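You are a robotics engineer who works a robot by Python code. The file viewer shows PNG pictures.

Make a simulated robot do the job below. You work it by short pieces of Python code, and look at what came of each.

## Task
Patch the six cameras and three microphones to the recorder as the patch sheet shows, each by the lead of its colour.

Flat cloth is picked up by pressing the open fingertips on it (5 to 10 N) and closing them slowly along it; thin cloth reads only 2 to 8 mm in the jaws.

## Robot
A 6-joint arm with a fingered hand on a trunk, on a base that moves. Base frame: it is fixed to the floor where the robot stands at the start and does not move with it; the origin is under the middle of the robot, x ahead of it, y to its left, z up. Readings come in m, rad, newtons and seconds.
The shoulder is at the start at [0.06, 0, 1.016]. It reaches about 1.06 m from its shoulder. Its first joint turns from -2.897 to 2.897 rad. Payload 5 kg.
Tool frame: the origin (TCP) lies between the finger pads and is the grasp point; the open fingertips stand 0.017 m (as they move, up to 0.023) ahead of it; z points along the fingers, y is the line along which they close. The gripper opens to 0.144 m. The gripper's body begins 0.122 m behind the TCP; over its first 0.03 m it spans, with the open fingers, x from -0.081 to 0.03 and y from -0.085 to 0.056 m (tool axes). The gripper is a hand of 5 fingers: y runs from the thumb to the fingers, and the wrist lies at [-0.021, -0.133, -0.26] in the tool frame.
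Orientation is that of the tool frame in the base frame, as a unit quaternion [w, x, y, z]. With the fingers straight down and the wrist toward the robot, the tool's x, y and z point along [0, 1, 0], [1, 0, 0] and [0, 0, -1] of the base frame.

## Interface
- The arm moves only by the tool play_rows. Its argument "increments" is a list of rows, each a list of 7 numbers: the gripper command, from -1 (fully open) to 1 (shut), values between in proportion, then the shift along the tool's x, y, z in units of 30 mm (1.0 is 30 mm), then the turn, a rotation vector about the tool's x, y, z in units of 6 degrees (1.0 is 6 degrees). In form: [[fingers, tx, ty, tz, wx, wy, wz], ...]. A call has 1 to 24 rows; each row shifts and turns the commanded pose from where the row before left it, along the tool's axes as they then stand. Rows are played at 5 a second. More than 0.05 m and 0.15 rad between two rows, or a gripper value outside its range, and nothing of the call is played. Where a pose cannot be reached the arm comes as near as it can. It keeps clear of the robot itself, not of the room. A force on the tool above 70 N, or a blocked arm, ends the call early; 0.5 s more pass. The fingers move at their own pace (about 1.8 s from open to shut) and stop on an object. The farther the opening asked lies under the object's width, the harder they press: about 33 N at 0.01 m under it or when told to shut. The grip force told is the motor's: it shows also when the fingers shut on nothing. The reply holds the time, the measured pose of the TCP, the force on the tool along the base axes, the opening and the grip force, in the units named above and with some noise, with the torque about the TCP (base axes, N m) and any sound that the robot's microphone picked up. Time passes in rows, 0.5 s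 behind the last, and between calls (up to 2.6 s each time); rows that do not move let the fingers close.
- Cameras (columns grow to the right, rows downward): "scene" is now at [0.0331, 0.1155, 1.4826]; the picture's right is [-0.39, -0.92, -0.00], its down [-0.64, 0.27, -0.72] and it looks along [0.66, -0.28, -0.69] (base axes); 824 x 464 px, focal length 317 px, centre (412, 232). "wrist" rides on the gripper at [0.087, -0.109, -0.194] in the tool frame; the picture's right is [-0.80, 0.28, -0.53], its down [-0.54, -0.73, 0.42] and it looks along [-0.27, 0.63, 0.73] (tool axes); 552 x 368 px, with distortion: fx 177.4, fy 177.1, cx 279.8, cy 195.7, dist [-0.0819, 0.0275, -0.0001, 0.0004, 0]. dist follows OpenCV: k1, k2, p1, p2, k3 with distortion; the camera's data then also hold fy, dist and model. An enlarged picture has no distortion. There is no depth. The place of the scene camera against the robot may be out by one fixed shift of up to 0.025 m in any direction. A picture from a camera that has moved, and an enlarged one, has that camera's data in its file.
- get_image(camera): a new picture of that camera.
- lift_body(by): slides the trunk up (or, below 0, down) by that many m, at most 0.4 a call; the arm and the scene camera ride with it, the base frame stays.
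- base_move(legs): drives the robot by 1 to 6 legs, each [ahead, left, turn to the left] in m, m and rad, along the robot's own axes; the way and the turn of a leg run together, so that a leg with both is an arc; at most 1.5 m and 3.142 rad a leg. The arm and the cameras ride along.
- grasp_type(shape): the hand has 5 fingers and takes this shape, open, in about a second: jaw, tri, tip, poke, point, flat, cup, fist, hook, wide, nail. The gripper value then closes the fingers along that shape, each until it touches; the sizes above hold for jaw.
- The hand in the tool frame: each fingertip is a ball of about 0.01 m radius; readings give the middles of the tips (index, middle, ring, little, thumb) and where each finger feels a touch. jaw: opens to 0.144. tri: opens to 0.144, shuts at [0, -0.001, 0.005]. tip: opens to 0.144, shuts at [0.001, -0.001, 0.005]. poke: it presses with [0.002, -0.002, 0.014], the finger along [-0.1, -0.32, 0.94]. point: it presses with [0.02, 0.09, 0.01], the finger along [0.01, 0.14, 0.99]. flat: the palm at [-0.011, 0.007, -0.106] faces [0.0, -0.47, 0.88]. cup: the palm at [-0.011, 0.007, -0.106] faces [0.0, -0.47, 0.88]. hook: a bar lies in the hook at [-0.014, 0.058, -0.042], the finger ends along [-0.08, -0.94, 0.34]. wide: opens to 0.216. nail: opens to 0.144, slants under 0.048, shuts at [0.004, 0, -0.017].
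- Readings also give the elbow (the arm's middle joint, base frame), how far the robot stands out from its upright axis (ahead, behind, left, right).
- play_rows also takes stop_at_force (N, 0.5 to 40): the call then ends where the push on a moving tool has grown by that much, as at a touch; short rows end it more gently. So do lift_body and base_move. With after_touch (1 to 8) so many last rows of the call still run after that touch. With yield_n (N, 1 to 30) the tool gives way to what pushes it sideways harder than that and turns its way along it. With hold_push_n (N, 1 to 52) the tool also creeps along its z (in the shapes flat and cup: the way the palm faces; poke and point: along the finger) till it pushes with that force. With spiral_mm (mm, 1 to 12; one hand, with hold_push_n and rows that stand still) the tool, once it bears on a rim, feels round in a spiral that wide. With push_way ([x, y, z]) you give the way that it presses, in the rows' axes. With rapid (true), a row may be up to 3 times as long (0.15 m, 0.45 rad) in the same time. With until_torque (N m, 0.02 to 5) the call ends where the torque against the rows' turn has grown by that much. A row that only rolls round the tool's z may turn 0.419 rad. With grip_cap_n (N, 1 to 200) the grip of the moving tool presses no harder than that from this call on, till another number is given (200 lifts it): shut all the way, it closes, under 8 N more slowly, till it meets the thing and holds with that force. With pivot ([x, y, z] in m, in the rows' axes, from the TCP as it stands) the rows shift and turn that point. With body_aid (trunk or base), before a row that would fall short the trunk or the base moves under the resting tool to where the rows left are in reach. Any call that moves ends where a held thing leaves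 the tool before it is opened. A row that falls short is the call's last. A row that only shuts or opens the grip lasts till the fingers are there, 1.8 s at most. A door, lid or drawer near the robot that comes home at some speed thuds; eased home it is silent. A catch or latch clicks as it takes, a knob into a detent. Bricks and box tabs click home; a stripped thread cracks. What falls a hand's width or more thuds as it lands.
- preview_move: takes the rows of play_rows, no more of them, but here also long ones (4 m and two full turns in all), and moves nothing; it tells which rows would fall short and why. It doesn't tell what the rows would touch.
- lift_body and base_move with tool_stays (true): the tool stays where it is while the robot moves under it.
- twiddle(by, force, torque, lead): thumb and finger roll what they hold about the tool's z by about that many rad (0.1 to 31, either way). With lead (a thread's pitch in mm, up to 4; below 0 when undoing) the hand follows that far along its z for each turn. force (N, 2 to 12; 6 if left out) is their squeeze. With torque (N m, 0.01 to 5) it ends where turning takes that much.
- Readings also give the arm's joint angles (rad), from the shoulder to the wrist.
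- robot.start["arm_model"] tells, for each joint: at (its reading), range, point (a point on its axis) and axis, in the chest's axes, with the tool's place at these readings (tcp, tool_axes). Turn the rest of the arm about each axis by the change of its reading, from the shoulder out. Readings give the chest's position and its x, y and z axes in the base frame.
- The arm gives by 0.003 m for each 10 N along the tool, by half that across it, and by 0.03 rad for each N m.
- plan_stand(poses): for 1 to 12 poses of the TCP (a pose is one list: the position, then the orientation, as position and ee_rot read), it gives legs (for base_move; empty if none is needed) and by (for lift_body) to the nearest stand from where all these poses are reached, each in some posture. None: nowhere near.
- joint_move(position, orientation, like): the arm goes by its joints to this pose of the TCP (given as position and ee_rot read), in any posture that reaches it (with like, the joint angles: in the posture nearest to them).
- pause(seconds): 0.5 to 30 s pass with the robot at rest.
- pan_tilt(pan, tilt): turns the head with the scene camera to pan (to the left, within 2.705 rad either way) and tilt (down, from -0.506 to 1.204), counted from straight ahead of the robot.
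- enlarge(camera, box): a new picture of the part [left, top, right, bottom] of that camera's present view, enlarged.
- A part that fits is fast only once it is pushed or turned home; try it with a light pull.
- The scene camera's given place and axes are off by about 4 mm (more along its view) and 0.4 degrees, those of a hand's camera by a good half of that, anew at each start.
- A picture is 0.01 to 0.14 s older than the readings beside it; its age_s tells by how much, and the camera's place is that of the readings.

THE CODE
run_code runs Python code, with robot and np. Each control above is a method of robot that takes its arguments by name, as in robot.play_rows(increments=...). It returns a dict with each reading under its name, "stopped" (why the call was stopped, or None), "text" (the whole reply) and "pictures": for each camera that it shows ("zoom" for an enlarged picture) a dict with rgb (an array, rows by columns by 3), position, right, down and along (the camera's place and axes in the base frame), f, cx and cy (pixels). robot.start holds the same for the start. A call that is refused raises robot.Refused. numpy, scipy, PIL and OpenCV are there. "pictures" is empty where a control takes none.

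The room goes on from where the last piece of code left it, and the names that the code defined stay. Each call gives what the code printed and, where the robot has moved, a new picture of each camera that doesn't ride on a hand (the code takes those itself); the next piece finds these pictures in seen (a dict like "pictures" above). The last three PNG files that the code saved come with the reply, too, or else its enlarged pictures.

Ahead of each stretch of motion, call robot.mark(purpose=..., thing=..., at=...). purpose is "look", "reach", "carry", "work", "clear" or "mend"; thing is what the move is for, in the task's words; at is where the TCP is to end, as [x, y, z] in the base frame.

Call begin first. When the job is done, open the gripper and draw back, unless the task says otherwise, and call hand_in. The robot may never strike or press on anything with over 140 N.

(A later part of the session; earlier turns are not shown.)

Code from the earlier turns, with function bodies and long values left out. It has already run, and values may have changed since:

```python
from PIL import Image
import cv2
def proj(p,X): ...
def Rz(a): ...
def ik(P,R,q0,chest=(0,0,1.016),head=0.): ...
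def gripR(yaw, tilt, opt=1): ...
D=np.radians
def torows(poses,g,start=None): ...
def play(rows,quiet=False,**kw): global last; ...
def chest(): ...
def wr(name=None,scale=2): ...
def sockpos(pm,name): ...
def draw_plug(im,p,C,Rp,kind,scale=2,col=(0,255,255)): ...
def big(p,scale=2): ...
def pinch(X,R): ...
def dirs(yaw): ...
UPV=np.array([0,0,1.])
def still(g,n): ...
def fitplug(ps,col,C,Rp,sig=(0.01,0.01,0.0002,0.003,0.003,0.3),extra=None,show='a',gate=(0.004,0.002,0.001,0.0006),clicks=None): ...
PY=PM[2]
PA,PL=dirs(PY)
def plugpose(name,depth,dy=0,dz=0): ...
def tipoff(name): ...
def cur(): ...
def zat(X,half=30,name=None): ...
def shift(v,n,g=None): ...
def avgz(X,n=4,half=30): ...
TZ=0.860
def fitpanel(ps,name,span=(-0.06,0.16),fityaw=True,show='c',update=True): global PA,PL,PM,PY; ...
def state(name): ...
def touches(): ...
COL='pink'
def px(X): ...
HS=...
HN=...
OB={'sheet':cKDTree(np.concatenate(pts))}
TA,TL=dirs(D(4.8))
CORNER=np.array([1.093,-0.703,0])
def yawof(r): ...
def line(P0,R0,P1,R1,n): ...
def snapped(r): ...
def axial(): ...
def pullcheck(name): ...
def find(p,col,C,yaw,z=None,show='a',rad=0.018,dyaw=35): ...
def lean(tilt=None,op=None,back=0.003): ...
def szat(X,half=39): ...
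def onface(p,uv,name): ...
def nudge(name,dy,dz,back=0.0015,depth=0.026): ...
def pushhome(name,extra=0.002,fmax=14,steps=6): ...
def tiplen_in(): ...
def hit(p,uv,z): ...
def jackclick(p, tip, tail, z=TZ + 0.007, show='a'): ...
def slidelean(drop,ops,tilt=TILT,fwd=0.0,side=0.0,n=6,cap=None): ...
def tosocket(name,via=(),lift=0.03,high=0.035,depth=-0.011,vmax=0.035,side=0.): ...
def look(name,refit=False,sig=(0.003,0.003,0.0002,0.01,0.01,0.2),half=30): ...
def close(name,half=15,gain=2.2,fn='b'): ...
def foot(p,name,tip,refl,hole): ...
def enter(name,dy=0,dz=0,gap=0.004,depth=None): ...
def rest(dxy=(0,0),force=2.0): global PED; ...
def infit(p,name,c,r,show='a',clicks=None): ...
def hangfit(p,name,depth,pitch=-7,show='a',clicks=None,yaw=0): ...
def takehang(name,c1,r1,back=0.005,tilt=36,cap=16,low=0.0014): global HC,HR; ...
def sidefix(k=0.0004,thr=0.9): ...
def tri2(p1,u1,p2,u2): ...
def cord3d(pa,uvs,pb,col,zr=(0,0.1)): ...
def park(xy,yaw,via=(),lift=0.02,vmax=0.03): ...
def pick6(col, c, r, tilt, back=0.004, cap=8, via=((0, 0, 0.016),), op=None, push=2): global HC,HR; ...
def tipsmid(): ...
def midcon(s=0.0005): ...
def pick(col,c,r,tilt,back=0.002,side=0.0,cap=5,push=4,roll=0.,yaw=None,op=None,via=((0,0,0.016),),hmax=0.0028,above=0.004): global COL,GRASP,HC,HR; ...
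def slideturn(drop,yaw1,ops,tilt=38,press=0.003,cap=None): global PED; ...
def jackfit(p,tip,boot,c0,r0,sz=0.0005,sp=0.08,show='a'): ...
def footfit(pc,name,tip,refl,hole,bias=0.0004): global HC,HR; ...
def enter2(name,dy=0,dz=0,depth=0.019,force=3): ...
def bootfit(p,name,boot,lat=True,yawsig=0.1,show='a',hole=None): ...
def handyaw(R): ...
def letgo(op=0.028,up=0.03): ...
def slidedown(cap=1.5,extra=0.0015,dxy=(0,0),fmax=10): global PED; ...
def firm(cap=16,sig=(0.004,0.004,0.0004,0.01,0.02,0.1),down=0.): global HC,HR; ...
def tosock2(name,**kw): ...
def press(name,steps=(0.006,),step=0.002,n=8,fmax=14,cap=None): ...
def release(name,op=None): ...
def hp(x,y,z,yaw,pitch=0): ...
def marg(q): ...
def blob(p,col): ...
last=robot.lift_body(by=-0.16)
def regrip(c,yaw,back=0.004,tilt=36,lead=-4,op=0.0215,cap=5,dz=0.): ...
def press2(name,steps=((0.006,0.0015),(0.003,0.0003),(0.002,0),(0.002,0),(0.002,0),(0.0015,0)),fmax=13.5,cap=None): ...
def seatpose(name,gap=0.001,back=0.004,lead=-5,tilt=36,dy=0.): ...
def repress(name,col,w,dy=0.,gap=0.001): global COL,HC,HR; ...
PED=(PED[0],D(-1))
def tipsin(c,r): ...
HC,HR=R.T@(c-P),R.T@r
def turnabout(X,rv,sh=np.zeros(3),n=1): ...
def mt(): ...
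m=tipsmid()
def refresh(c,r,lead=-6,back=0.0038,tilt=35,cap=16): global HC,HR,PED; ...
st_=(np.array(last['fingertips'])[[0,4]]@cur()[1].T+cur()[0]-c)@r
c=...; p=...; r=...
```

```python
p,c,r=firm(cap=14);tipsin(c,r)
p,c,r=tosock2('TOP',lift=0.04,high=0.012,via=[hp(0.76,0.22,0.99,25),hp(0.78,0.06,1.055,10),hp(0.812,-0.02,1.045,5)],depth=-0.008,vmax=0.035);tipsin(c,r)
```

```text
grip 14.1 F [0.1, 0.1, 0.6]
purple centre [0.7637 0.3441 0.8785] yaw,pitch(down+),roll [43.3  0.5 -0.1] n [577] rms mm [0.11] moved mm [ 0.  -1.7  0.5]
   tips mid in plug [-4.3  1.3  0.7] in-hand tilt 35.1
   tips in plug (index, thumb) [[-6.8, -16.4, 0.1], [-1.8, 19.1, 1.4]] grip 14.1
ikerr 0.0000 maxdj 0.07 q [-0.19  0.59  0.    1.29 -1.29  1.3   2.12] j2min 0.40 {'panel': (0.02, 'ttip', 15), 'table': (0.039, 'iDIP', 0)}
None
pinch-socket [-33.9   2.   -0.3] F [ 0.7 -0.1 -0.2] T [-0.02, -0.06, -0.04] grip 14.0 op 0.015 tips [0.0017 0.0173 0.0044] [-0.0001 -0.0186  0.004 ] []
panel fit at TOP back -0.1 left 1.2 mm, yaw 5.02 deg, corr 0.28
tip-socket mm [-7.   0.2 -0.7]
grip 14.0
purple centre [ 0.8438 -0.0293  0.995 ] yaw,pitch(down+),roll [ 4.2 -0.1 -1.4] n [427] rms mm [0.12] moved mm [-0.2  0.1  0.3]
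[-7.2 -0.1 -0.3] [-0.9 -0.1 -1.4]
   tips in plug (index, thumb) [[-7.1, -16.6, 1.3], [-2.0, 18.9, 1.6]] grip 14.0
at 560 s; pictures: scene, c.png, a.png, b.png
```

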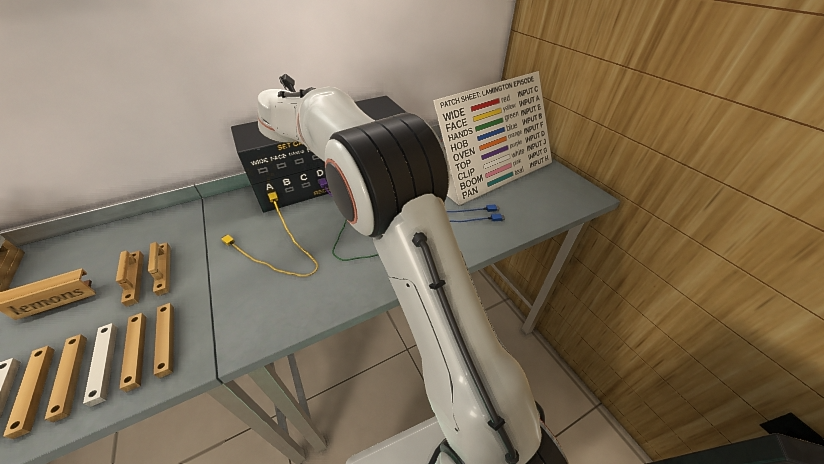

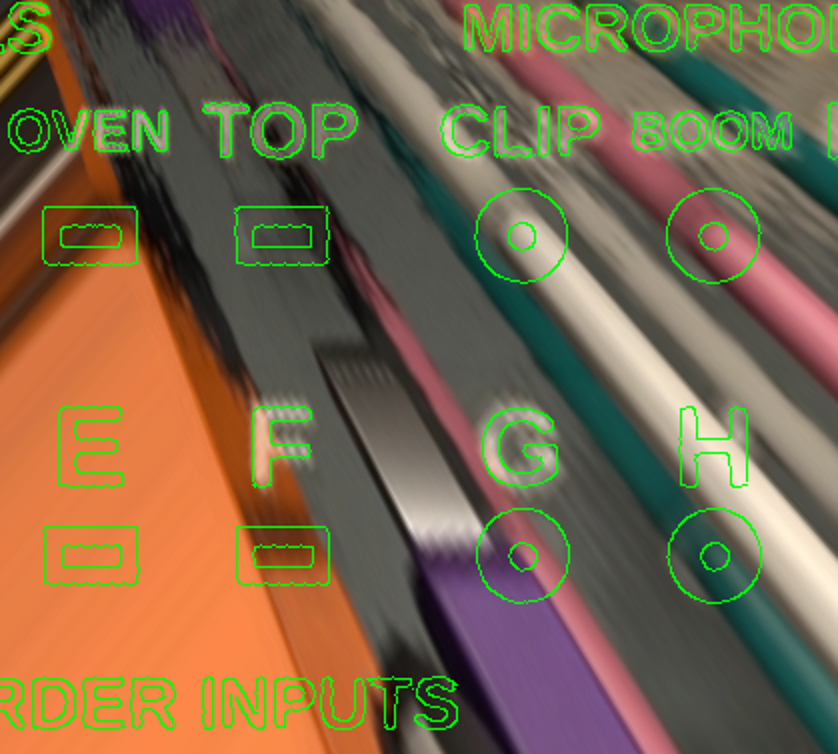

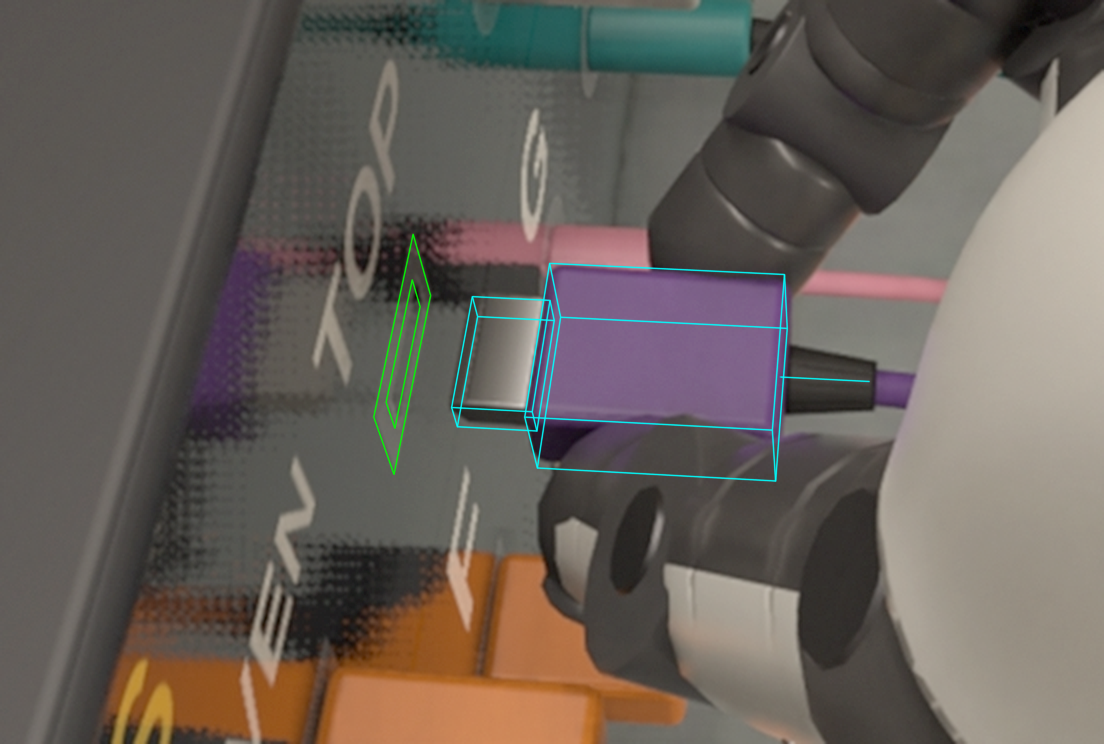

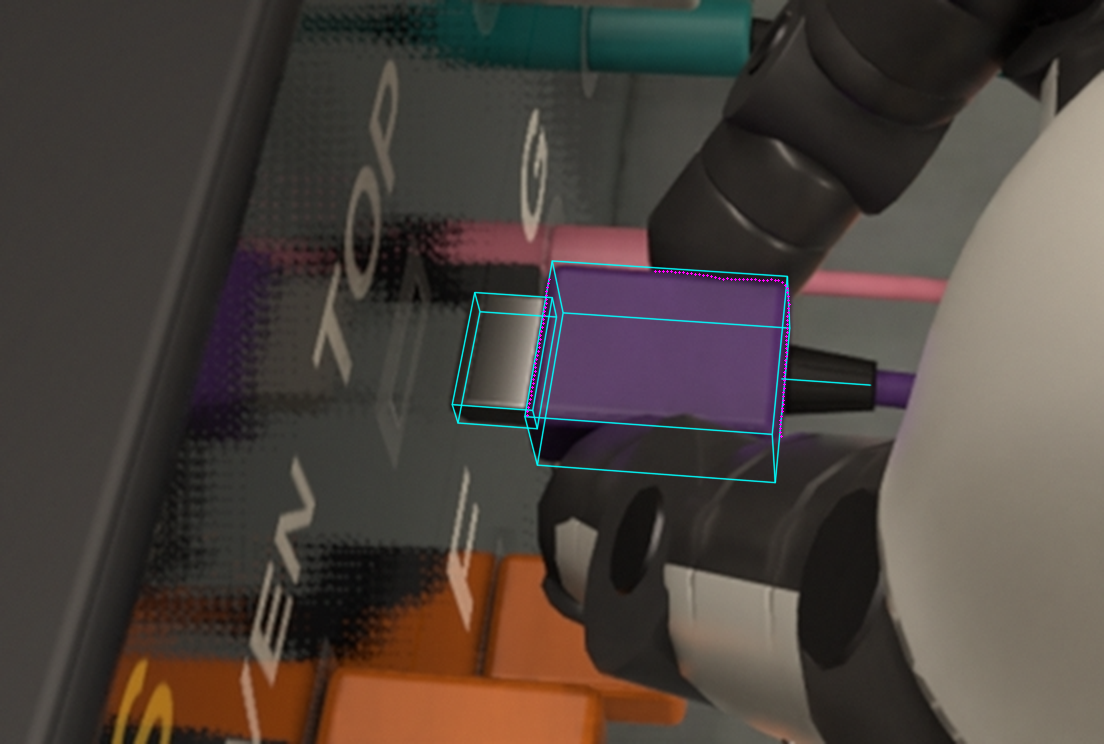

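```python
def near(name,dy=-0.0003,dz=-0.0004,gain=2.4):
    robot.mark(purpose='work',thing=COL+' plug into '+name,at=list(map(float,plugpose(name,0.009)[0])))
    P,R=cur();tp=plugpose(name,-0.0037,dy,dz)
    play(torows(line(P,R,*tp,2),1)+still(1,1),quiet=True);print(tipoff(name).round(1),last['finger_force'])
    for i in range(3): robot.get_image(camera='wrist')
    return close(name,gain=gain)
pc=near('TOP',gain=2.8)
```

```text
[-3.7 -1.3  0.8] 14.0
at 561 s; pictures: scene, b.png
```

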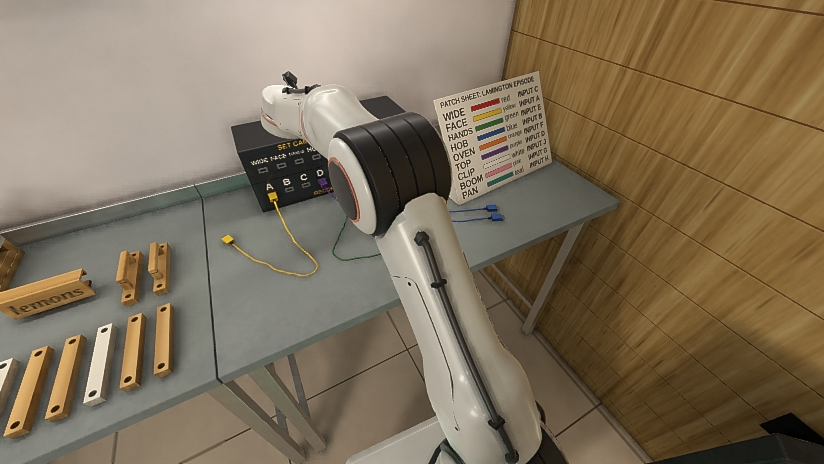

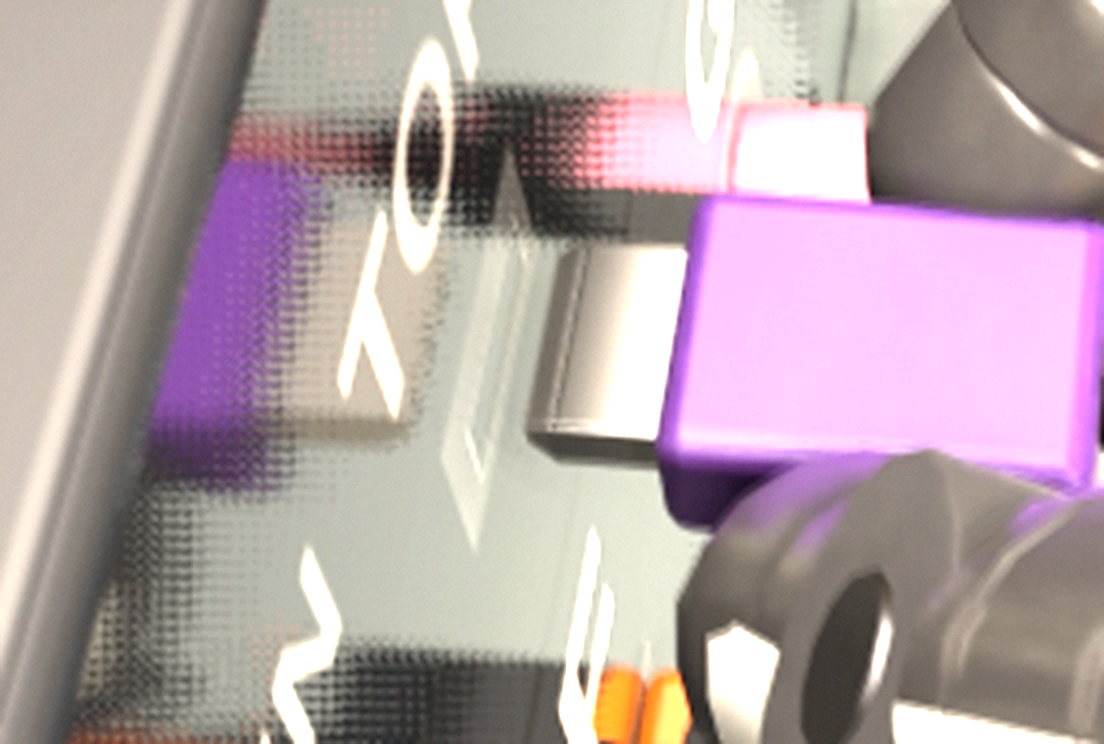

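```python
e=foot(pc,'TOP',(545,346),(428,337),(492.5,349))
r=enter('TOP',-e[1]*0.7,-e[2]*0.7,gap=0.004)
def press3(name,steps,fmax=13.0,cap=None):
    t0=last['fingertips'][4][0]-last['fingertips'][0][0]
    for i,(d,l) in enumerate(steps):
        Fz=last['ft_force'][2];dz=np.clip(Fz*0.0004,-0.001,0.001)*(abs(Fz)>1.2)
        r_=play(shift(PA*d+PL*l+UPV*dz,max(1,int(round(d/0.003))))+still(1,1),quiet=True,**({'grip_cap_n':cap} if cap and i==0 else {}));state(name)
        if snapped(r_): print('snap',tipoff(name).round(1));return True
        if -axial()>fmax or last['fingertips'][4][0]-last['fingertips'][0][0]-t0<-0.005: break
    print('NO SNAP',tipoff(name).round(1));return False
if tipoff('TOP')[0]>0.3: ok=press3('TOP',((0.0065,0.0008),(0.003,0.0003)),cap=16)
robot.get_image(camera='wrist');pc=close('TOP',half=18,gain=1.7)
```

```text
foot-hole mm [-0.   0.5  2. ]
True [ 3.  -2.5 -1.5]
pinch-socket [-23.4  -1.   -0.6] F [-2.7  1.2 -0.7] T [-0.01, 0.0, 0.02] grip 14.0 op 0.0158 tips [0.0007 0.0175 0.0063] [-0.0005 -0.0183  0.0048] []
pinch-socket [-20.3   0.2   0.2] F [-10.1  -0.4  -0.6] T [0.0, 0.02, -0.02] grip 16.0 op 0.0154 tips [0.0007 0.0175 0.0063] [-0.0006 -0.018   0.0038] []
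pinch-socket [-16.4   0.7   1.3] F [-8.1  2.2  0.3] T [0.0, 0.01, 0.01] grip 16.0 op 0.0155 tips [0.0015 0.0175 0.0048] [-0.0023 -0.0164  0.0036] []
NO SNAP [10.1 -0.8  0.3]
at 564 s; pictures: scene, b.png
```

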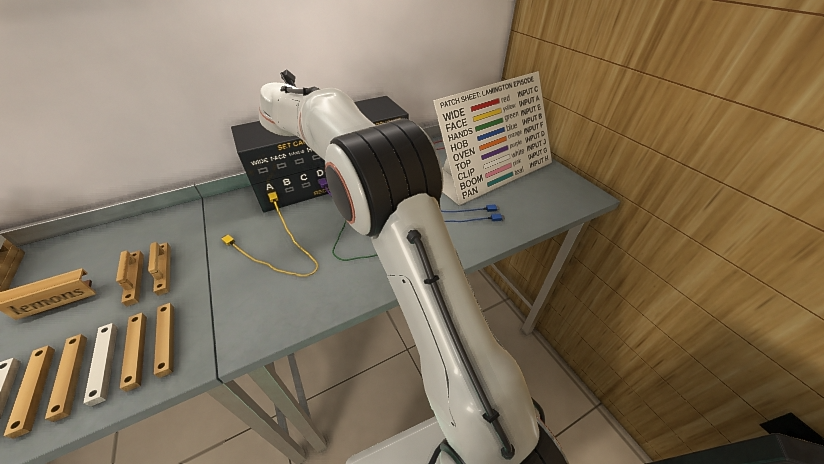

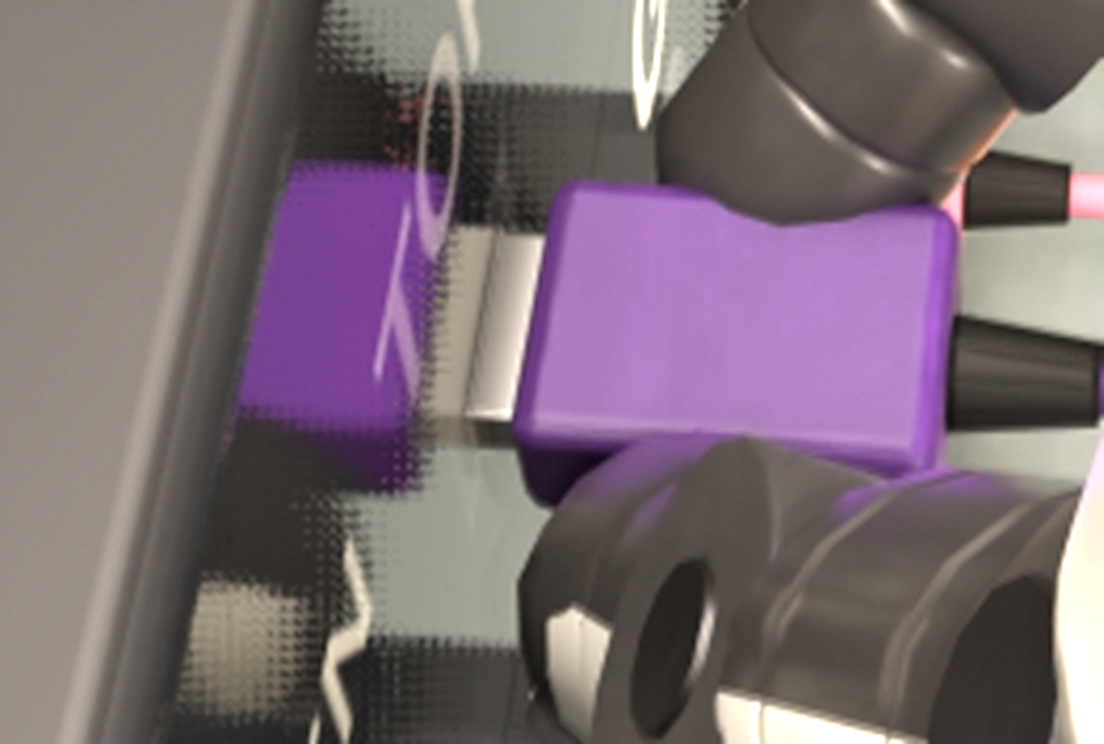

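```python
ok=press3('TOP',((0.003,0.0006),(0.002,0.0),(0.0015,0)),cap=18)
if ok and -axial()<12: r_=play(shift(PA*0.0015,1)+still(1,1),quiet=True);state('TOP')
robot.get_image(camera='wrist');pc=close('TOP',half=18,gain=1.7);touches()
```

```text
pinch-socket [-14.2   0.4   1.3] F [-8.8  1.  -0.3] T [-0.04, 0.03, -0.02] grip 18.1 op 0.0141 tips [0.0007 0.0169 0.0059] [-0.0019 -0.015   0.0036] ['heard: snap']
snap [12.2 -1.1  0.3]
pinch-socket [-12.8   1.2   0.5] F [-11.2   1.3  -0.6] T [-0.06, 0.05, 0.03] grip 17.9 op 0.0141 tips [0.0007 0.0169 0.0059] [-0.0019 -0.015   0.0036] []
   tips [[0.8585, -0.0445, 0.9947], [0.8585, -0.0124, 0.9958]] touch [(0, [0.8579, -0.0405, 0.9955]), (4, [0.8591, -0.0199, 0.9962])]
at 566 s; pictures: scene, b.png
```

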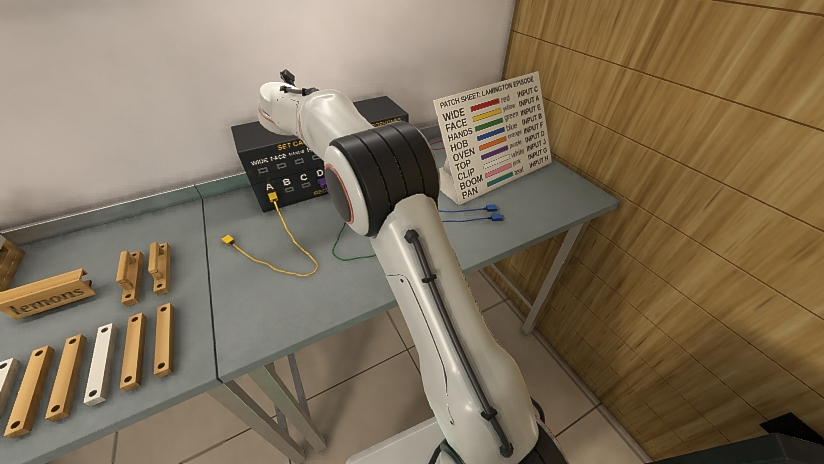

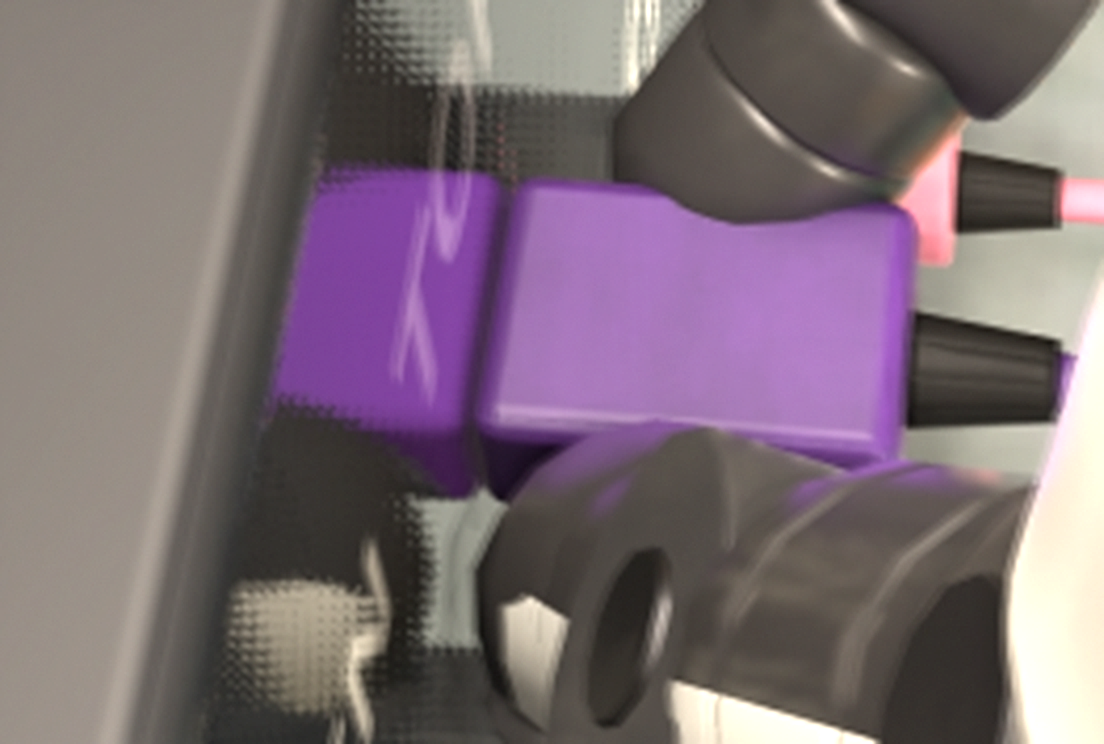

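```python
print(pullcheck('TOP'))
w=release('TOP',op=0.026)
for i in range(2): robot.get_image(camera='wrist')
pc=close('TOP',half=18,gain=1.7);wr('a')
print(HN);print(HS.round(3));print({k:(t.data.min(0).round(3),t.data.max(0).round(3),t.n) for k,t in OB.items()});print(CORNER,TA,TL)
```

```text
pinch-socket [-15.2   2.   -0. ] F [ 1.3 -0.8  0.5] T [-0.01, -0.06, 0.09] grip 17.6 op 0.0141 tips [0.0007 0.0169 0.0059] [-0.0001 -0.016   0.0033] []
pinch-socket [-15.2   1.4  -0.3] F [ 4.2  0.7 -0.9] T [-0.03, -0.03, 0.11] grip 18.1 op 0.0141 tips [0.0007 0.0169 0.0059] [-0.0004 -0.0169  0.004 ] []
True
['itip', 'ttip', 'iDIP', 'iPIP', 'iprox', 'iMCP', 'mPIP', 'rPIP', 'lPIP', 'mMCP', 'rMCP', 'lMCP', 'tIP', 'tMCP', 'thenar', 'palm', 'palm', 'palm', 'heel', 'flange', 'wrist', 'camera']
[[ 0.     0.02   0.005  0.011]
 [ 0.    -0.022  0.004  0.011]
 [ 0.003  0.033 -0.015  0.012]
 [ 0.006  0.045 -0.042  0.013]
 [ 0.008  0.043 -0.066  0.013]
 [ 0.009  0.04  -0.09   0.016]
 [-0.016  0.03  -0.045  0.013]
 [-0.039  0.028 -0.052  0.013]
 [-0.06   0.02  -0.07   0.013]
 [-0.016  0.04  -0.09   0.015]
 [-0.04   0.036 -0.095  0.015]
 [-0.064  0.03  -0.105  0.015]
 [ 0.003 -0.04  -0.023  0.013]
 [ 0.008 -0.05  -0.065  0.017]
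 [ 0.008 -0.045 -0.1    0.026]
 [-0.05   0.    -0.125  0.033]
 [-0.025  0.    -0.125  0.033]
 [ 0.     0.    -0.125  0.033]
 [-0.022 -0.04  -0.155  0.042]
 [-0.021 -0.08  -0.19   0.048]
 [-0.021 -0.133 -0.26   0.075]
 [ 0.09  -0.117 -0.203  0.026]]
{'sheet': (array([ 0.661, -0.703,  0.86 ]), array([ 0.926, -0.254,  1.124]), 12196), 'panel': (array([ 0.85 , -0.224,  0.86 ]), array([1.048, 0.264, 1.06 ]), 10047)}
[ 1.093 -0.703  0.   ] [0.9965 0.0837 0.    ] [-0.0837  0.9965  0.    ]
at 569 s; pictures: scene, b.png, a.png
```

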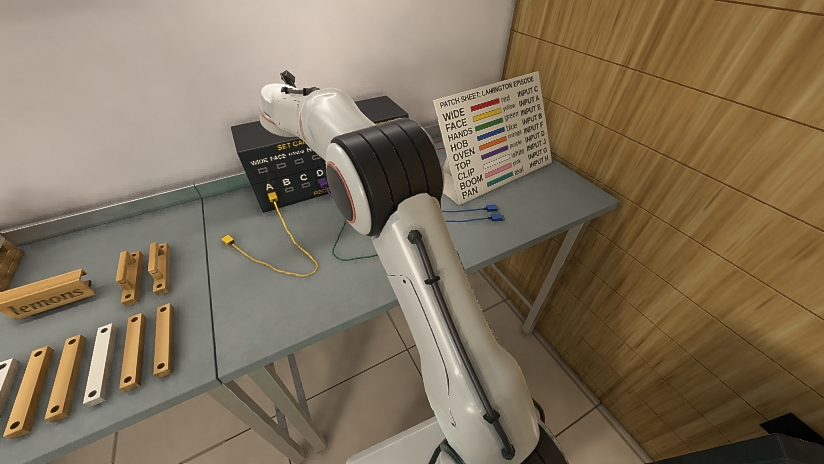

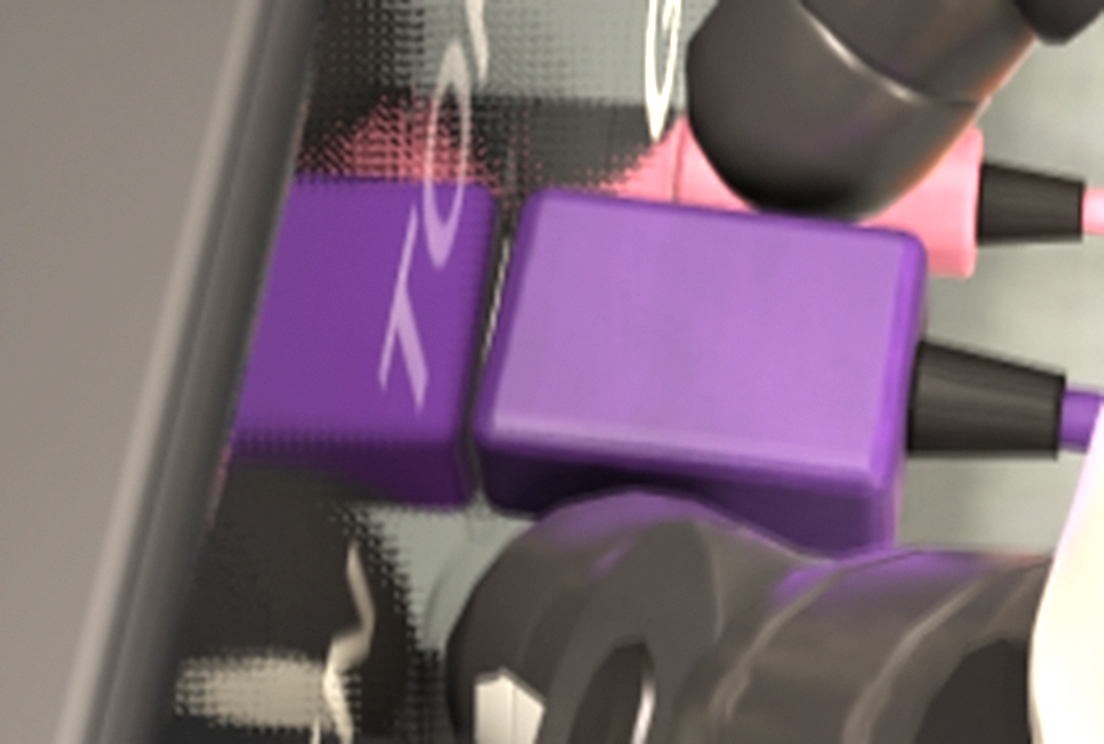

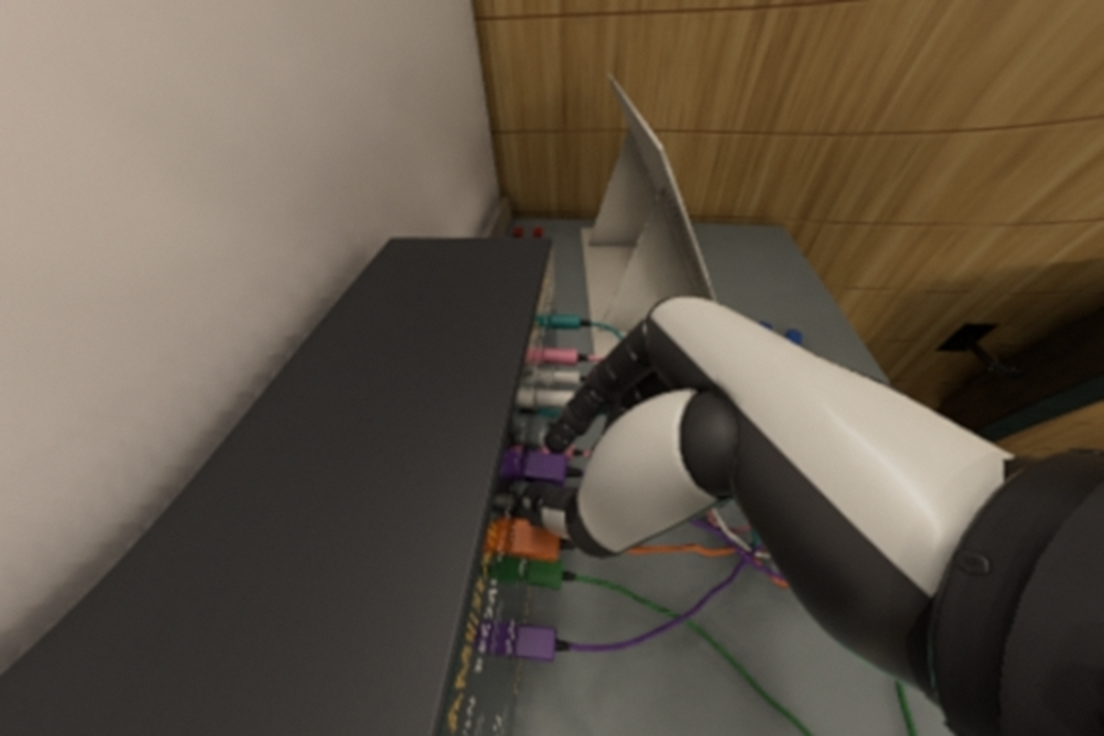

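```python
pr=avgz(np.array([1.0,-0.62,0.89]),4,22);im=big(pr);im=np.clip(255*(im/255.)**0.7,0,255).astype(np.uint8)
for X in ([1.008,-0.62,0.866],[1.05,-0.62,0.866]): draw_plug(im,pr,np.array(X),Rz(D(-88)),'h')
def pl(im,p,pts,col=(0,255,0)): cv2.polylines(im,[np.round(proj(p,np.array(pts,float))*2).astype(np.int32)],False,col,1,cv2.LINE_AA)
Cn=np.r_[CORNER[:2],TZ]
pl(im,pr,[Cn-TA*0.3,Cn,Cn+TL*0.3]);pl(im,pr,[Cn+UPV*0.05+TL*0.3,Cn+UPV*0.05,Cn]);pl(im,pr,[[0.8445,-0.254,0.863],[0.926,-0.666,0.863],[0.742,-0.703,0.863]],(255,255,0))
Image.fromarray(im).save('a.png')
r1=find(pr,'red',np.array([1.008,-0.62,0]),D(-88),show='b',rad=0.02,dyaw=12);r2=find(pr,'red',np.array([1.05,-0.62,0]),D(-88),show=None,rad=0.02,dyaw=12)
pq=avgz(np.array([0.86,-0.5,1.05]),2,70);im=big(pq);pl(im,pq,[[0.661,-0.290,0.86],[0.804,-0.2605,1.124],[0.885,-0.673,1.124],[0.742,-0.703,0.86]]);pl(im,pq,[Cn+TA*0.012+UPV*0.05,Cn+TA*0.012+UPV*0.5]);Image.fromarray(im).save('c.png')
```

```text
coarse score 0.75 moved mm [ 4.9 -6.3  0. ]
red centre [ 1.013 -0.626  0.866] yaw,pitch(down+),roll [-82.1  -0.    0. ] n [194] rms mm [0.22] moved mm [-0.3  0.2 -0. ]
   coarse score 0.72 moved mm [ 4.7 -1.1  0. ]
red centre [ 1.0544 -0.6203  0.866 ] yaw,pitch(down+),roll [-81.8  -0.   -0. ] n [169] rms mm [0.2] moved mm [-0.8 -0.1 -0. ]
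at 569 s; pictures: a.png, b.png, c.png
```

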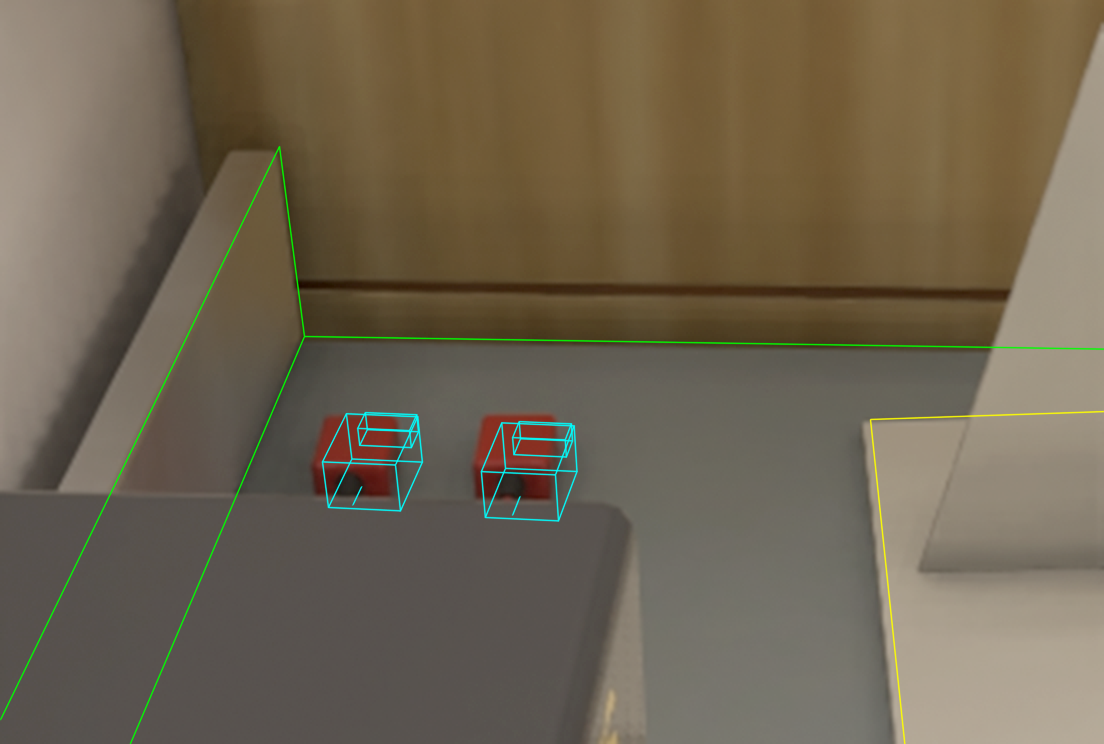

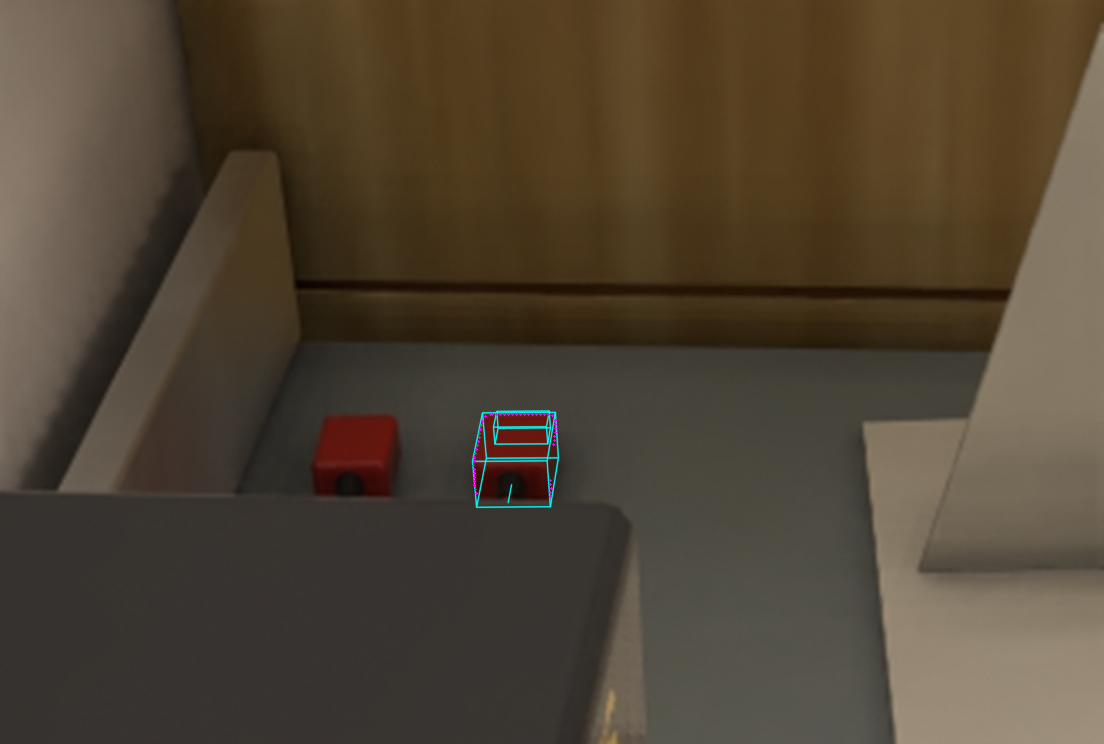

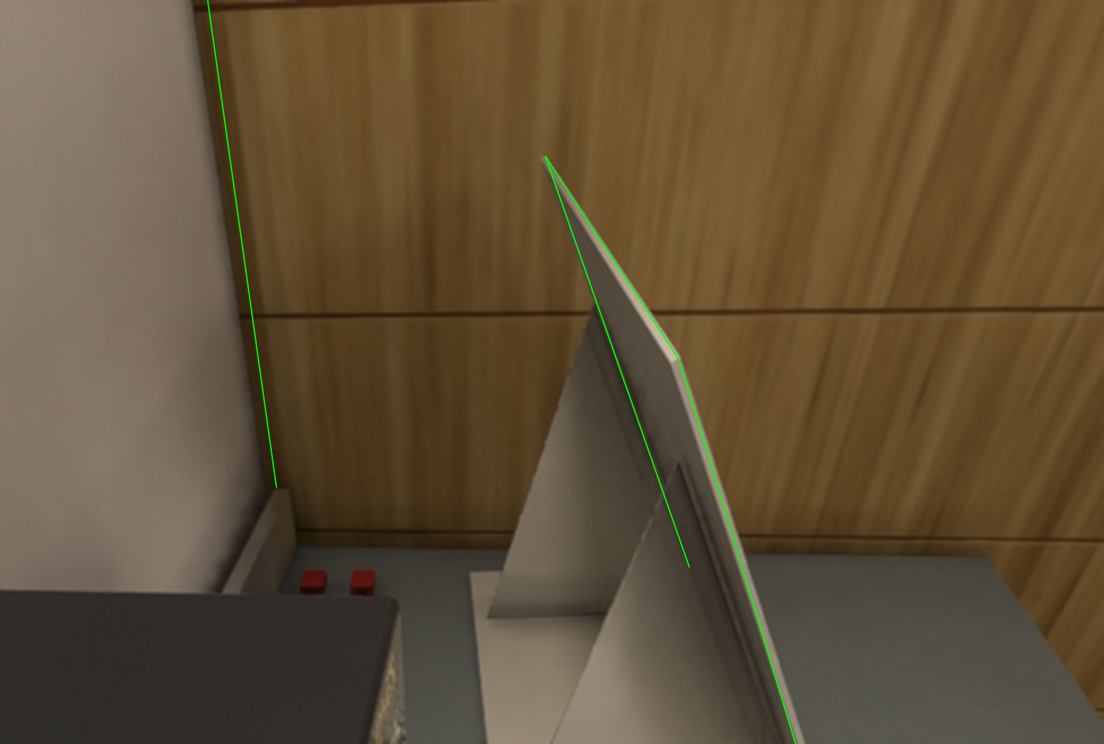

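```python
print(robot.start['arm_model'] if len(str(robot.start['arm_model']))<2500 else '')
def clr(P,R,q,c,h=0.):
    q2,e,pts=ik(P,R,q,c,h)
    X=HS[:,:3]@R.T+P;rad=HS[:,3].copy();rad[-2]=0.062;us=(0.1,0.2,0.3,0.4,0.5,0.6,0.8,1.0);fa=np.array([pts[5]*(1-u)+pts[3]*u for u in us])
    X=np.r_[X,fa];rad=np.r_[rad,0.058,0.058,0.058,0.06,0.062,0.065,0.075,0.09];nm=HN+['fore%.1f'%u for u in us]
    ds={k:t.query(X)[0]-rad for k,t in OB.items()}
    ds['backwall']=np.where(X[:,2]>0.91+rad,0.017,0)-(X-CORNER)@TA-rad;ds['sidewall']=(X-CORNER)@TL+0.005-rad
    out={k:(round(float(d.min()),3),nm[int(d.argmin())]) for k,d in ds.items()};return q2,e,out,pts
seeds=[np.array(x,float) for x in ([0.3,0.9,0,0.9,-1.3,1.5,2.0],[0.3,0.9,0,0.9,0.5,1.0,-1.3],[0.3,0.9,0,0.9,0.3,1.0,0.5],[0.3,0.9,0,0.9,-0.5,1.0,-2],[0.3,0.9,0,0.9,1.2,1.2,-2.5])]
res_=[]
for cx in (0.22,0.27,0.32):
  for cy in (-0.15,-0.3,-0.42):
    best=[]
    for opt,dl in ((2,-10),(2,-20),(2,-30),(1,35),(1,45)):
      bb=None
      for t in (0,10,20,30,40):
        tg=pinch(np.r_[r1[0][:2],TZ+0.0135],gripR(D(-82+dl),D(t),opt))
        for sd in seeds:
            q2,e,out,pts=clr(*tg,sd,np.array([cx,cy,1.178]))
            if e<0.001:
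                m=min(v[0] for v in out.values());k=min(out,key=lambda k:out[k][0])
                if bb is None or m>bb[0]: bb=(m,opt,dl,t,k,out[k][1],q2.round(2).tolist())
                break
      if bb: best.append(bb)
    print(cx,cy);[print('   ',b) for b in best]
```

```text
{'at': [1.32767, -0.01134, 0.0, 1.38771, -0.00035, 1.92754, -1.88443], 'range': [[-2.86234, 2.86234], [-1.46608, 2.05949], [0.0, 0.0], [0.03491, 2.56563], [-2.86234, 2.86234], [-2.86234, 2.86234], [-3.00197, 3.00197]], 'point': [[0.06, 0.0005, -0.1714], [0.06, 0.0006, 0.0002], [0.0597, 0.0018, 0.1064], [0.0685, -0.0333, 0.3544], [0.0977, -0.151, 0.4182], [0.1636, -0.4166, 0.4723], [0.2057, -0.4167, 0.4164]], 'axis': [[0.0, -0.0006, -1.0], [0.9706, 0.2408, -0.0001], [0.0, 0.0, 0.0], [0.9706, 0.2408, -0.0001], [0.2363, -0.9522, 0.1937], [0.9586, -0.2678, 0.0965], [0.6019, -0.0009, -0.7986]], 'slides': [False, False, False, False, False, False, False], 'tcp': [0.2969, -0.3955, 0.2121], 'tool_axes': [[0.0007, 1.0, -0.0006], [1.0, -0.0007, 0.0001], [0.0001, -0.0006, -1.0]]}
0.22 -0.15
    (-0.039, 2, -10, 20, 'sheet', 'wrist', [0.59, 1.17, 0.0, 0.87, -2.81, -0.46, 2.41])
    (-0.033, 2, -20, 30, 'sheet', 'fore0.2', [0.49, 1.15, 0.0, 0.95, -0.81, 0.39, 0.03])
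    (-0.024, 2, -30, 20, 'sheet', 'fore0.2', [0.52, 1.2, 0.0, 0.81, -0.57, 0.55, -0.07])
    (-0.044, 1, 35, 40, 'sheet', 'fore0.4', [0.34, 1.41, 0.0, 0.59, -1.39, 1.35, 2.37])
    (-0.041, 1, 45, 30, 'sheet', 'fore0.4', [0.38, 1.35, 0.0, 0.63, -1.25, 1.25, 2.08])
0.22 -0.3
    (-0.039, 2, -10, 20, 'sheet', 'wrist', [0.4, 0.94, 0.0, 1.3, -0.29, 0.21, -0.31])
    (-0.028, 2, -20, 20, 'sheet', 'fore0.1', [0.36, 0.96, 0.0, 1.27, -0.81, 0.32, 0.29])
    (-0.017, 2, -30, 20, 'sheet', 'fore0.1', [0.32, 0.99, 0.0, 1.22, -0.99, 0.48, 0.54])
    (-0.026, 1, 35, 30, 'sheet', 'fore0.4', [0.17, 1.3, 0.0, 0.73, -1.3, 1.55, 2.26])
    (-0.018, 1, 45, 30, 'sheet', 'fore0.3', [0.19, 1.15, 0.0, 1.0, -1.3, 1.29, 2.35])
0.22 -0.42
    (-0.039, 2, -10, 20, 'sheet', 'wrist', [0.22, 0.85, 0.0, 1.47, -1.03, 0.23, 0.55])
    (-0.026, 2, -20, 20, 'sheet', 'fore0.1', [0.18, 0.87, 0.0, 1.43, -1.16, 0.39, 0.75])
    (-0.016, 2, -30, 20, 'sheet', 'fore0.1', [0.14, 0.91, 0.0, 1.36, -1.18, 0.57, 0.82])
    (-0.022, 1, 35, 30, 'sheet', 'fore0.4', [0.01, 1.24, 0.0, 0.83, -1.3, 1.65, 2.35])
    (-0.018, 1, 45, 30, 'sheet', 'fore0.3', [0.01, 1.11, 0.0, 1.08, -1.29, 1.4, 2.44])
0.27 -0.15
    (-0.039, 2, -10, 20, 'sheet', 'wrist', [0.63, 1.03, 0.0, 1.14, -2.65, -0.33, 2.16])
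    (-0.025, 2, -20, 30, 'sheet', 'fore0.1', [0.53, 1.01, 0.0, 1.22, -1.06, 0.26, 0.34])
    (-0.015, 2, -30, 20, 'sheet', 'fore0.1', [0.55, 1.04, 0.0, 1.11, -0.64, 0.38, 0.08])
    (-0.015, 1, 35, 30, 'sheet', 'fore0.5', [0.39, 1.26, 0.0, 0.79, -1.28, 1.34, 2.23])
    (-0.011, 1, 45, 30, 'sheet', 'fore0.4', [0.41, 1.14, 0.0, 1.02, -1.3, 1.09, 2.3])
0.27 -0.3
    (-0.039, 2, -10, 20, 'sheet', 'wrist', [0.43, 0.83, 0.0, 1.52, -0.3, 0.09, -0.27])
    (-0.024, 2, -20, 20, 'sheet', 'fore0.1', [0.39, 0.84, 0.0, 1.49, -1.07, 0.22, 0.6])
    (-0.009, 2, -30, 30, 'sheet', 'fore0.2', [0.28, 0.9, 0.0, 1.43, -1.46, 0.58, 0.89])
    (-0.01, 1, 35, 30, 'backwall', 'camera', [0.18, 1.1, 0.0, 1.1, -1.29, 1.4, 2.45])
    (-0.002, 1, 45, 30, 'sheet', 'fore0.3', [0.2, 1.01, 0.0, 1.28, -1.33, 1.19, 2.51])
0.27 -0.42
    (-0.038, 2, -10, 30, 'sheet', 'fore0.1', [0.16, 0.76, 0.0, 1.7, -1.86, 0.39, 1.25])
    (-0.022, 2, -20, 20, 'sheet', 'fore0.1', [0.19, 0.76, 0.0, 1.64, -1.43, 0.34, 1.04])
    (-0.008, 2, -30, 30, 'sheet', 'fore0.2', [0.09, 0.85, 0.0, 1.52, -1.49, 0.72, 1.0])
    (-0.01, 1, 35, 30, 'backwall', 'camera', [0.01, 1.07, 0.0, 1.17, -1.27, 1.51, 2.53])
    (-0.002, 1, 45, 30, 'sheet', 'fore0.3', [0.02, 0.98, 0.0, 1.35, -1.3, 1.3, 2.59])
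0.32 -0.15
    (-0.039, 2, -10, 20, 'sheet', 'wrist', [0.67, 0.91, 0.0, 1.35, -2.37, -0.25, 1.8])
    (-0.021, 2, -20, 30, 'sheet', 'fore0.1', [0.57, 0.9, 0.0, 1.43, -1.5, 0.19, 0.8])
    (-0.004, 2, -30, 40, 'sheet', 'fore0.3', [0.47, 0.96, 0.0, 1.37, -1.72, 0.56, 0.91])
    (-0.004, 1, 35, 40, 'sheet', 'fore0.4', [0.39, 1.06, 0.0, 1.27, -1.51, 1.12, 2.76])
    (0.007, 1, 45, 30, 'sheet', 'fore0.3', [0.44, 1.01, 0.0, 1.28, -1.36, 0.99, 2.46])
0.32 -0.3
    (-0.036, 2, -10, 30, 'sheet', 'fore0.1', [0.39, 0.73, 0.0, 1.76, -2.33, 0.25, 1.61])
    (-0.02, 2, -20, 30, 'sheet', 'fore0.1', [0.34, 0.76, 0.0, 1.7, -1.88, 0.38, 1.26])
    (0.002, 2, -30, 40, 'sheet', 'fore0.2', [0.23, 0.85, 0.0, 1.6, -1.78, 0.74, 1.06])
    (0.004, 1, 35, 40, 'sheet', 'fore0.4', [0.16, 0.96, 0.0, 1.47, -1.48, 1.25, 2.9])
    (0.007, 1, 45, 30, 'backwall', 'camera', [0.22, 0.89, 0.0, 1.51, -1.38, 1.1, 2.64])
0.32 -0.42
    (-0.035, 2, -10, 30, 'sheet', 'fore0.1', [0.17, 0.67, 0.0, 1.88, -2.12, 0.41, 1.5])
    (-0.02, 2, -20, 30, 'sheet', 'fore0.1', [0.13, 0.7, 0.0, 1.81, -1.82, 0.54, 1.3])
    (0.001, 2, -30, 40, 'sheet', 'fore0.2', [0.03, 0.82, 0.0, 1.66, -1.7, 0.9, 1.08])
    (0.003, 1, 35, 40, 'sheet', 'fore0.4', [-0.03, 0.95, 0.0, 1.5, -1.41, 1.37, 2.94])
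    (0.007, 1, 45, 30, 'backwall', 'camera', [0.02, 0.86, 0.0, 1.57, -1.33, 1.22, 2.71])
at 569 s; pictures: none, as the robot has not moved
```

```python
pz=szat([0.587,-0.363,TZ+0.006],24)
b1=find(pz,'blue',np.array([0.607,-0.368,0]),D(-106),show='a');b2=find(pz,'blue',np.array([0.566,-0.358,0]),D(-106),show=None)
qs=np.array([0.4,0.6,0,1.5,-1.4,1.8,2.2]);c_=chest()[0]
for nm,b,z in (('b2',b2,0.0135),('b1 ped',b1,0.018)):
  for t in (25,35):
    for hy in (-108,-100,-92,-84):
        q2,e,out,_=clr(*pinch(np.r_[b[0][:2],TZ+z]-0.004*dirs(D(hy))[0],gripR(D(hy),D(t))),qs,c_);print(nm,t,hy,'%.4f'%e,out['sheet'],q2.round(2))
# option 2 at C from a forward stand
for cz in (1.178,1.05):
  for opt in (1,2):
    for sd in seeds:
        tg=pinch(sockpos(PM,'C')-PA*0.018,gripR(PY,D(35),opt));q2,e,out,_=clr(*tg,sd,np.array([0.22,-0.25,cz]))
        if e<0.001: print('C opt',opt,cz,q2.round(2),out['panel'])
```

```text
coarse score 0.91 moved mm [-0.7  0.   0. ]
blue centre [ 0.6067 -0.3682  0.866 ] yaw,pitch(down+),roll [-105.5    0.    -0. ] n [514] rms mm [0.23] moved mm [ 0.2  0.4 -0. ]
   coarse score 0.93 moved mm [-0.3  0.1  0. ]
blue centre [ 0.566  -0.3582  0.866 ] yaw,pitch(down+),roll [-106.7    0.    -0. ] n [550] rms mm [0.17] moved mm [ 0.3  0.4 -0. ]
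b2 25 -108 0.0000 (-0.009, 'wrist') [ 0.38  1.    0.    0.83 -1.43  2.53  2.19]
b2 25 -100 0.0000 (0.006, 'wrist') [ 0.36  0.91  0.    0.99 -1.33  2.32  2.27]
b2 25 -92 0.0000 (0.027, 'wrist') [ 0.34  0.83  0.    1.14 -1.27  2.14  2.31]
b2 25 -84 0.0000 (0.051, 'wrist') [ 0.33  0.76  0.    1.27 -1.24  1.98  2.34]
b2 35 -108 0.0000 (-0.017, 'wrist') [ 0.33  1.02  0.    0.87 -1.52  2.52  2.32]
b2 35 -100 0.0000 (0.012, 'wrist') [ 0.31  0.92  0.    1.05 -1.41  2.28  2.44]
b2 35 -92 0.0000 (0.042, 'wrist') [ 0.29  0.83  0.    1.21 -1.35  2.09  2.51]
b2 35 -84 0.0000 (0.063, 'tIP') [ 0.27  0.74  0.    1.36 -1.32  1.92  2.55]
b1 ped 25 -108 0.0102 (-0.04, 'wrist') [ 0.37  1.18  0.    0.51 -1.74  2.86  1.84]
b1 ped 25 -100 0.0000 (-0.03, 'wrist') [ 0.35  1.12  0.    0.62 -1.59  2.63  1.96]
b1 ped 25 -92 0.0000 (-0.008, 'wrist') [ 0.34  0.99  0.    0.85 -1.41  2.33  2.13]
b1 ped 25 -84 0.0000 (0.016, 'wrist') [ 0.32  0.89  0.    1.03 -1.32  2.12  2.2 ]
b1 ped 35 -108 0.0077 (-0.04, 'wrist') [ 0.32  1.2   0.    0.52 -1.86  2.86  1.94]
b1 ped 35 -100 0.0000 (-0.014, 'wrist') [ 0.3   1.1   0.    0.72 -1.61  2.53  2.18]
b1 ped 35 -92 0.0000 (0.013, 'wrist') [ 0.28  0.97  0.    0.95 -1.46  2.24  2.34]
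b1 ped 35 -84 0.0000 (0.032, 'tIP') [ 0.27  0.87  0.    1.14 -1.38  2.03  2.43]
C opt 1 1.178 [-0.9   0.86  0.    1.49 -1.34  1.41  2.74] (0.008, 'itip')
C opt 1 1.178 [-0.9   0.86  0.    1.49  2.61 -1.41  0.4 ] (0.008, 'itip')
C opt 1 1.178 [-0.9   0.86  0.    1.49 -1.34  1.41  2.74] (0.008, 'itip')
C opt 1 1.178 [-0.9   0.86  0.    1.49  2.61 -1.41  0.4 ] (0.008, 'itip')
C opt 2 1.178 [-0.46  0.56  0.    1.96  1.8   0.5   2.96] (-0.001, 'lPIP')
C opt 1 1.05 [-0.9   0.65  0.    1.48 -1.34  1.57  2.5 ] (0.008, 'itip')
C opt 1 1.05 [-0.9   0.65  0.    1.48  2.73 -1.57  0.29] (0.008, 'itip')
C opt 1 1.05 [-0.9   0.65  0.    1.48 -1.34  1.57  2.5 ] (0.008, 'itip')
C opt 1 1.05 [-0.9   0.65  0.    1.48  2.73 -1.57  0.29] (0.008, 'itip')
C opt 2 1.05 [-0.46  0.32  0.    1.93  1.19  0.48 -2.65] (-0.001, 'lPIP')
C opt 2 1.05 [-0.46  0.32  0.    1.93  1.19  0.48 -2.65] (-0.001, 'lPIP')
C opt 2 1.05 [-0.46  0.32  0.    1.93  1.19  0.48 -2.65] (-0.001, 'lPIP')
C opt 2 1.05 [-0.46  0.32  0.    1.93  1.19  0.48 -2.65] (-0.001, 'lPIP')
at 569 s; pictures: a.png
```

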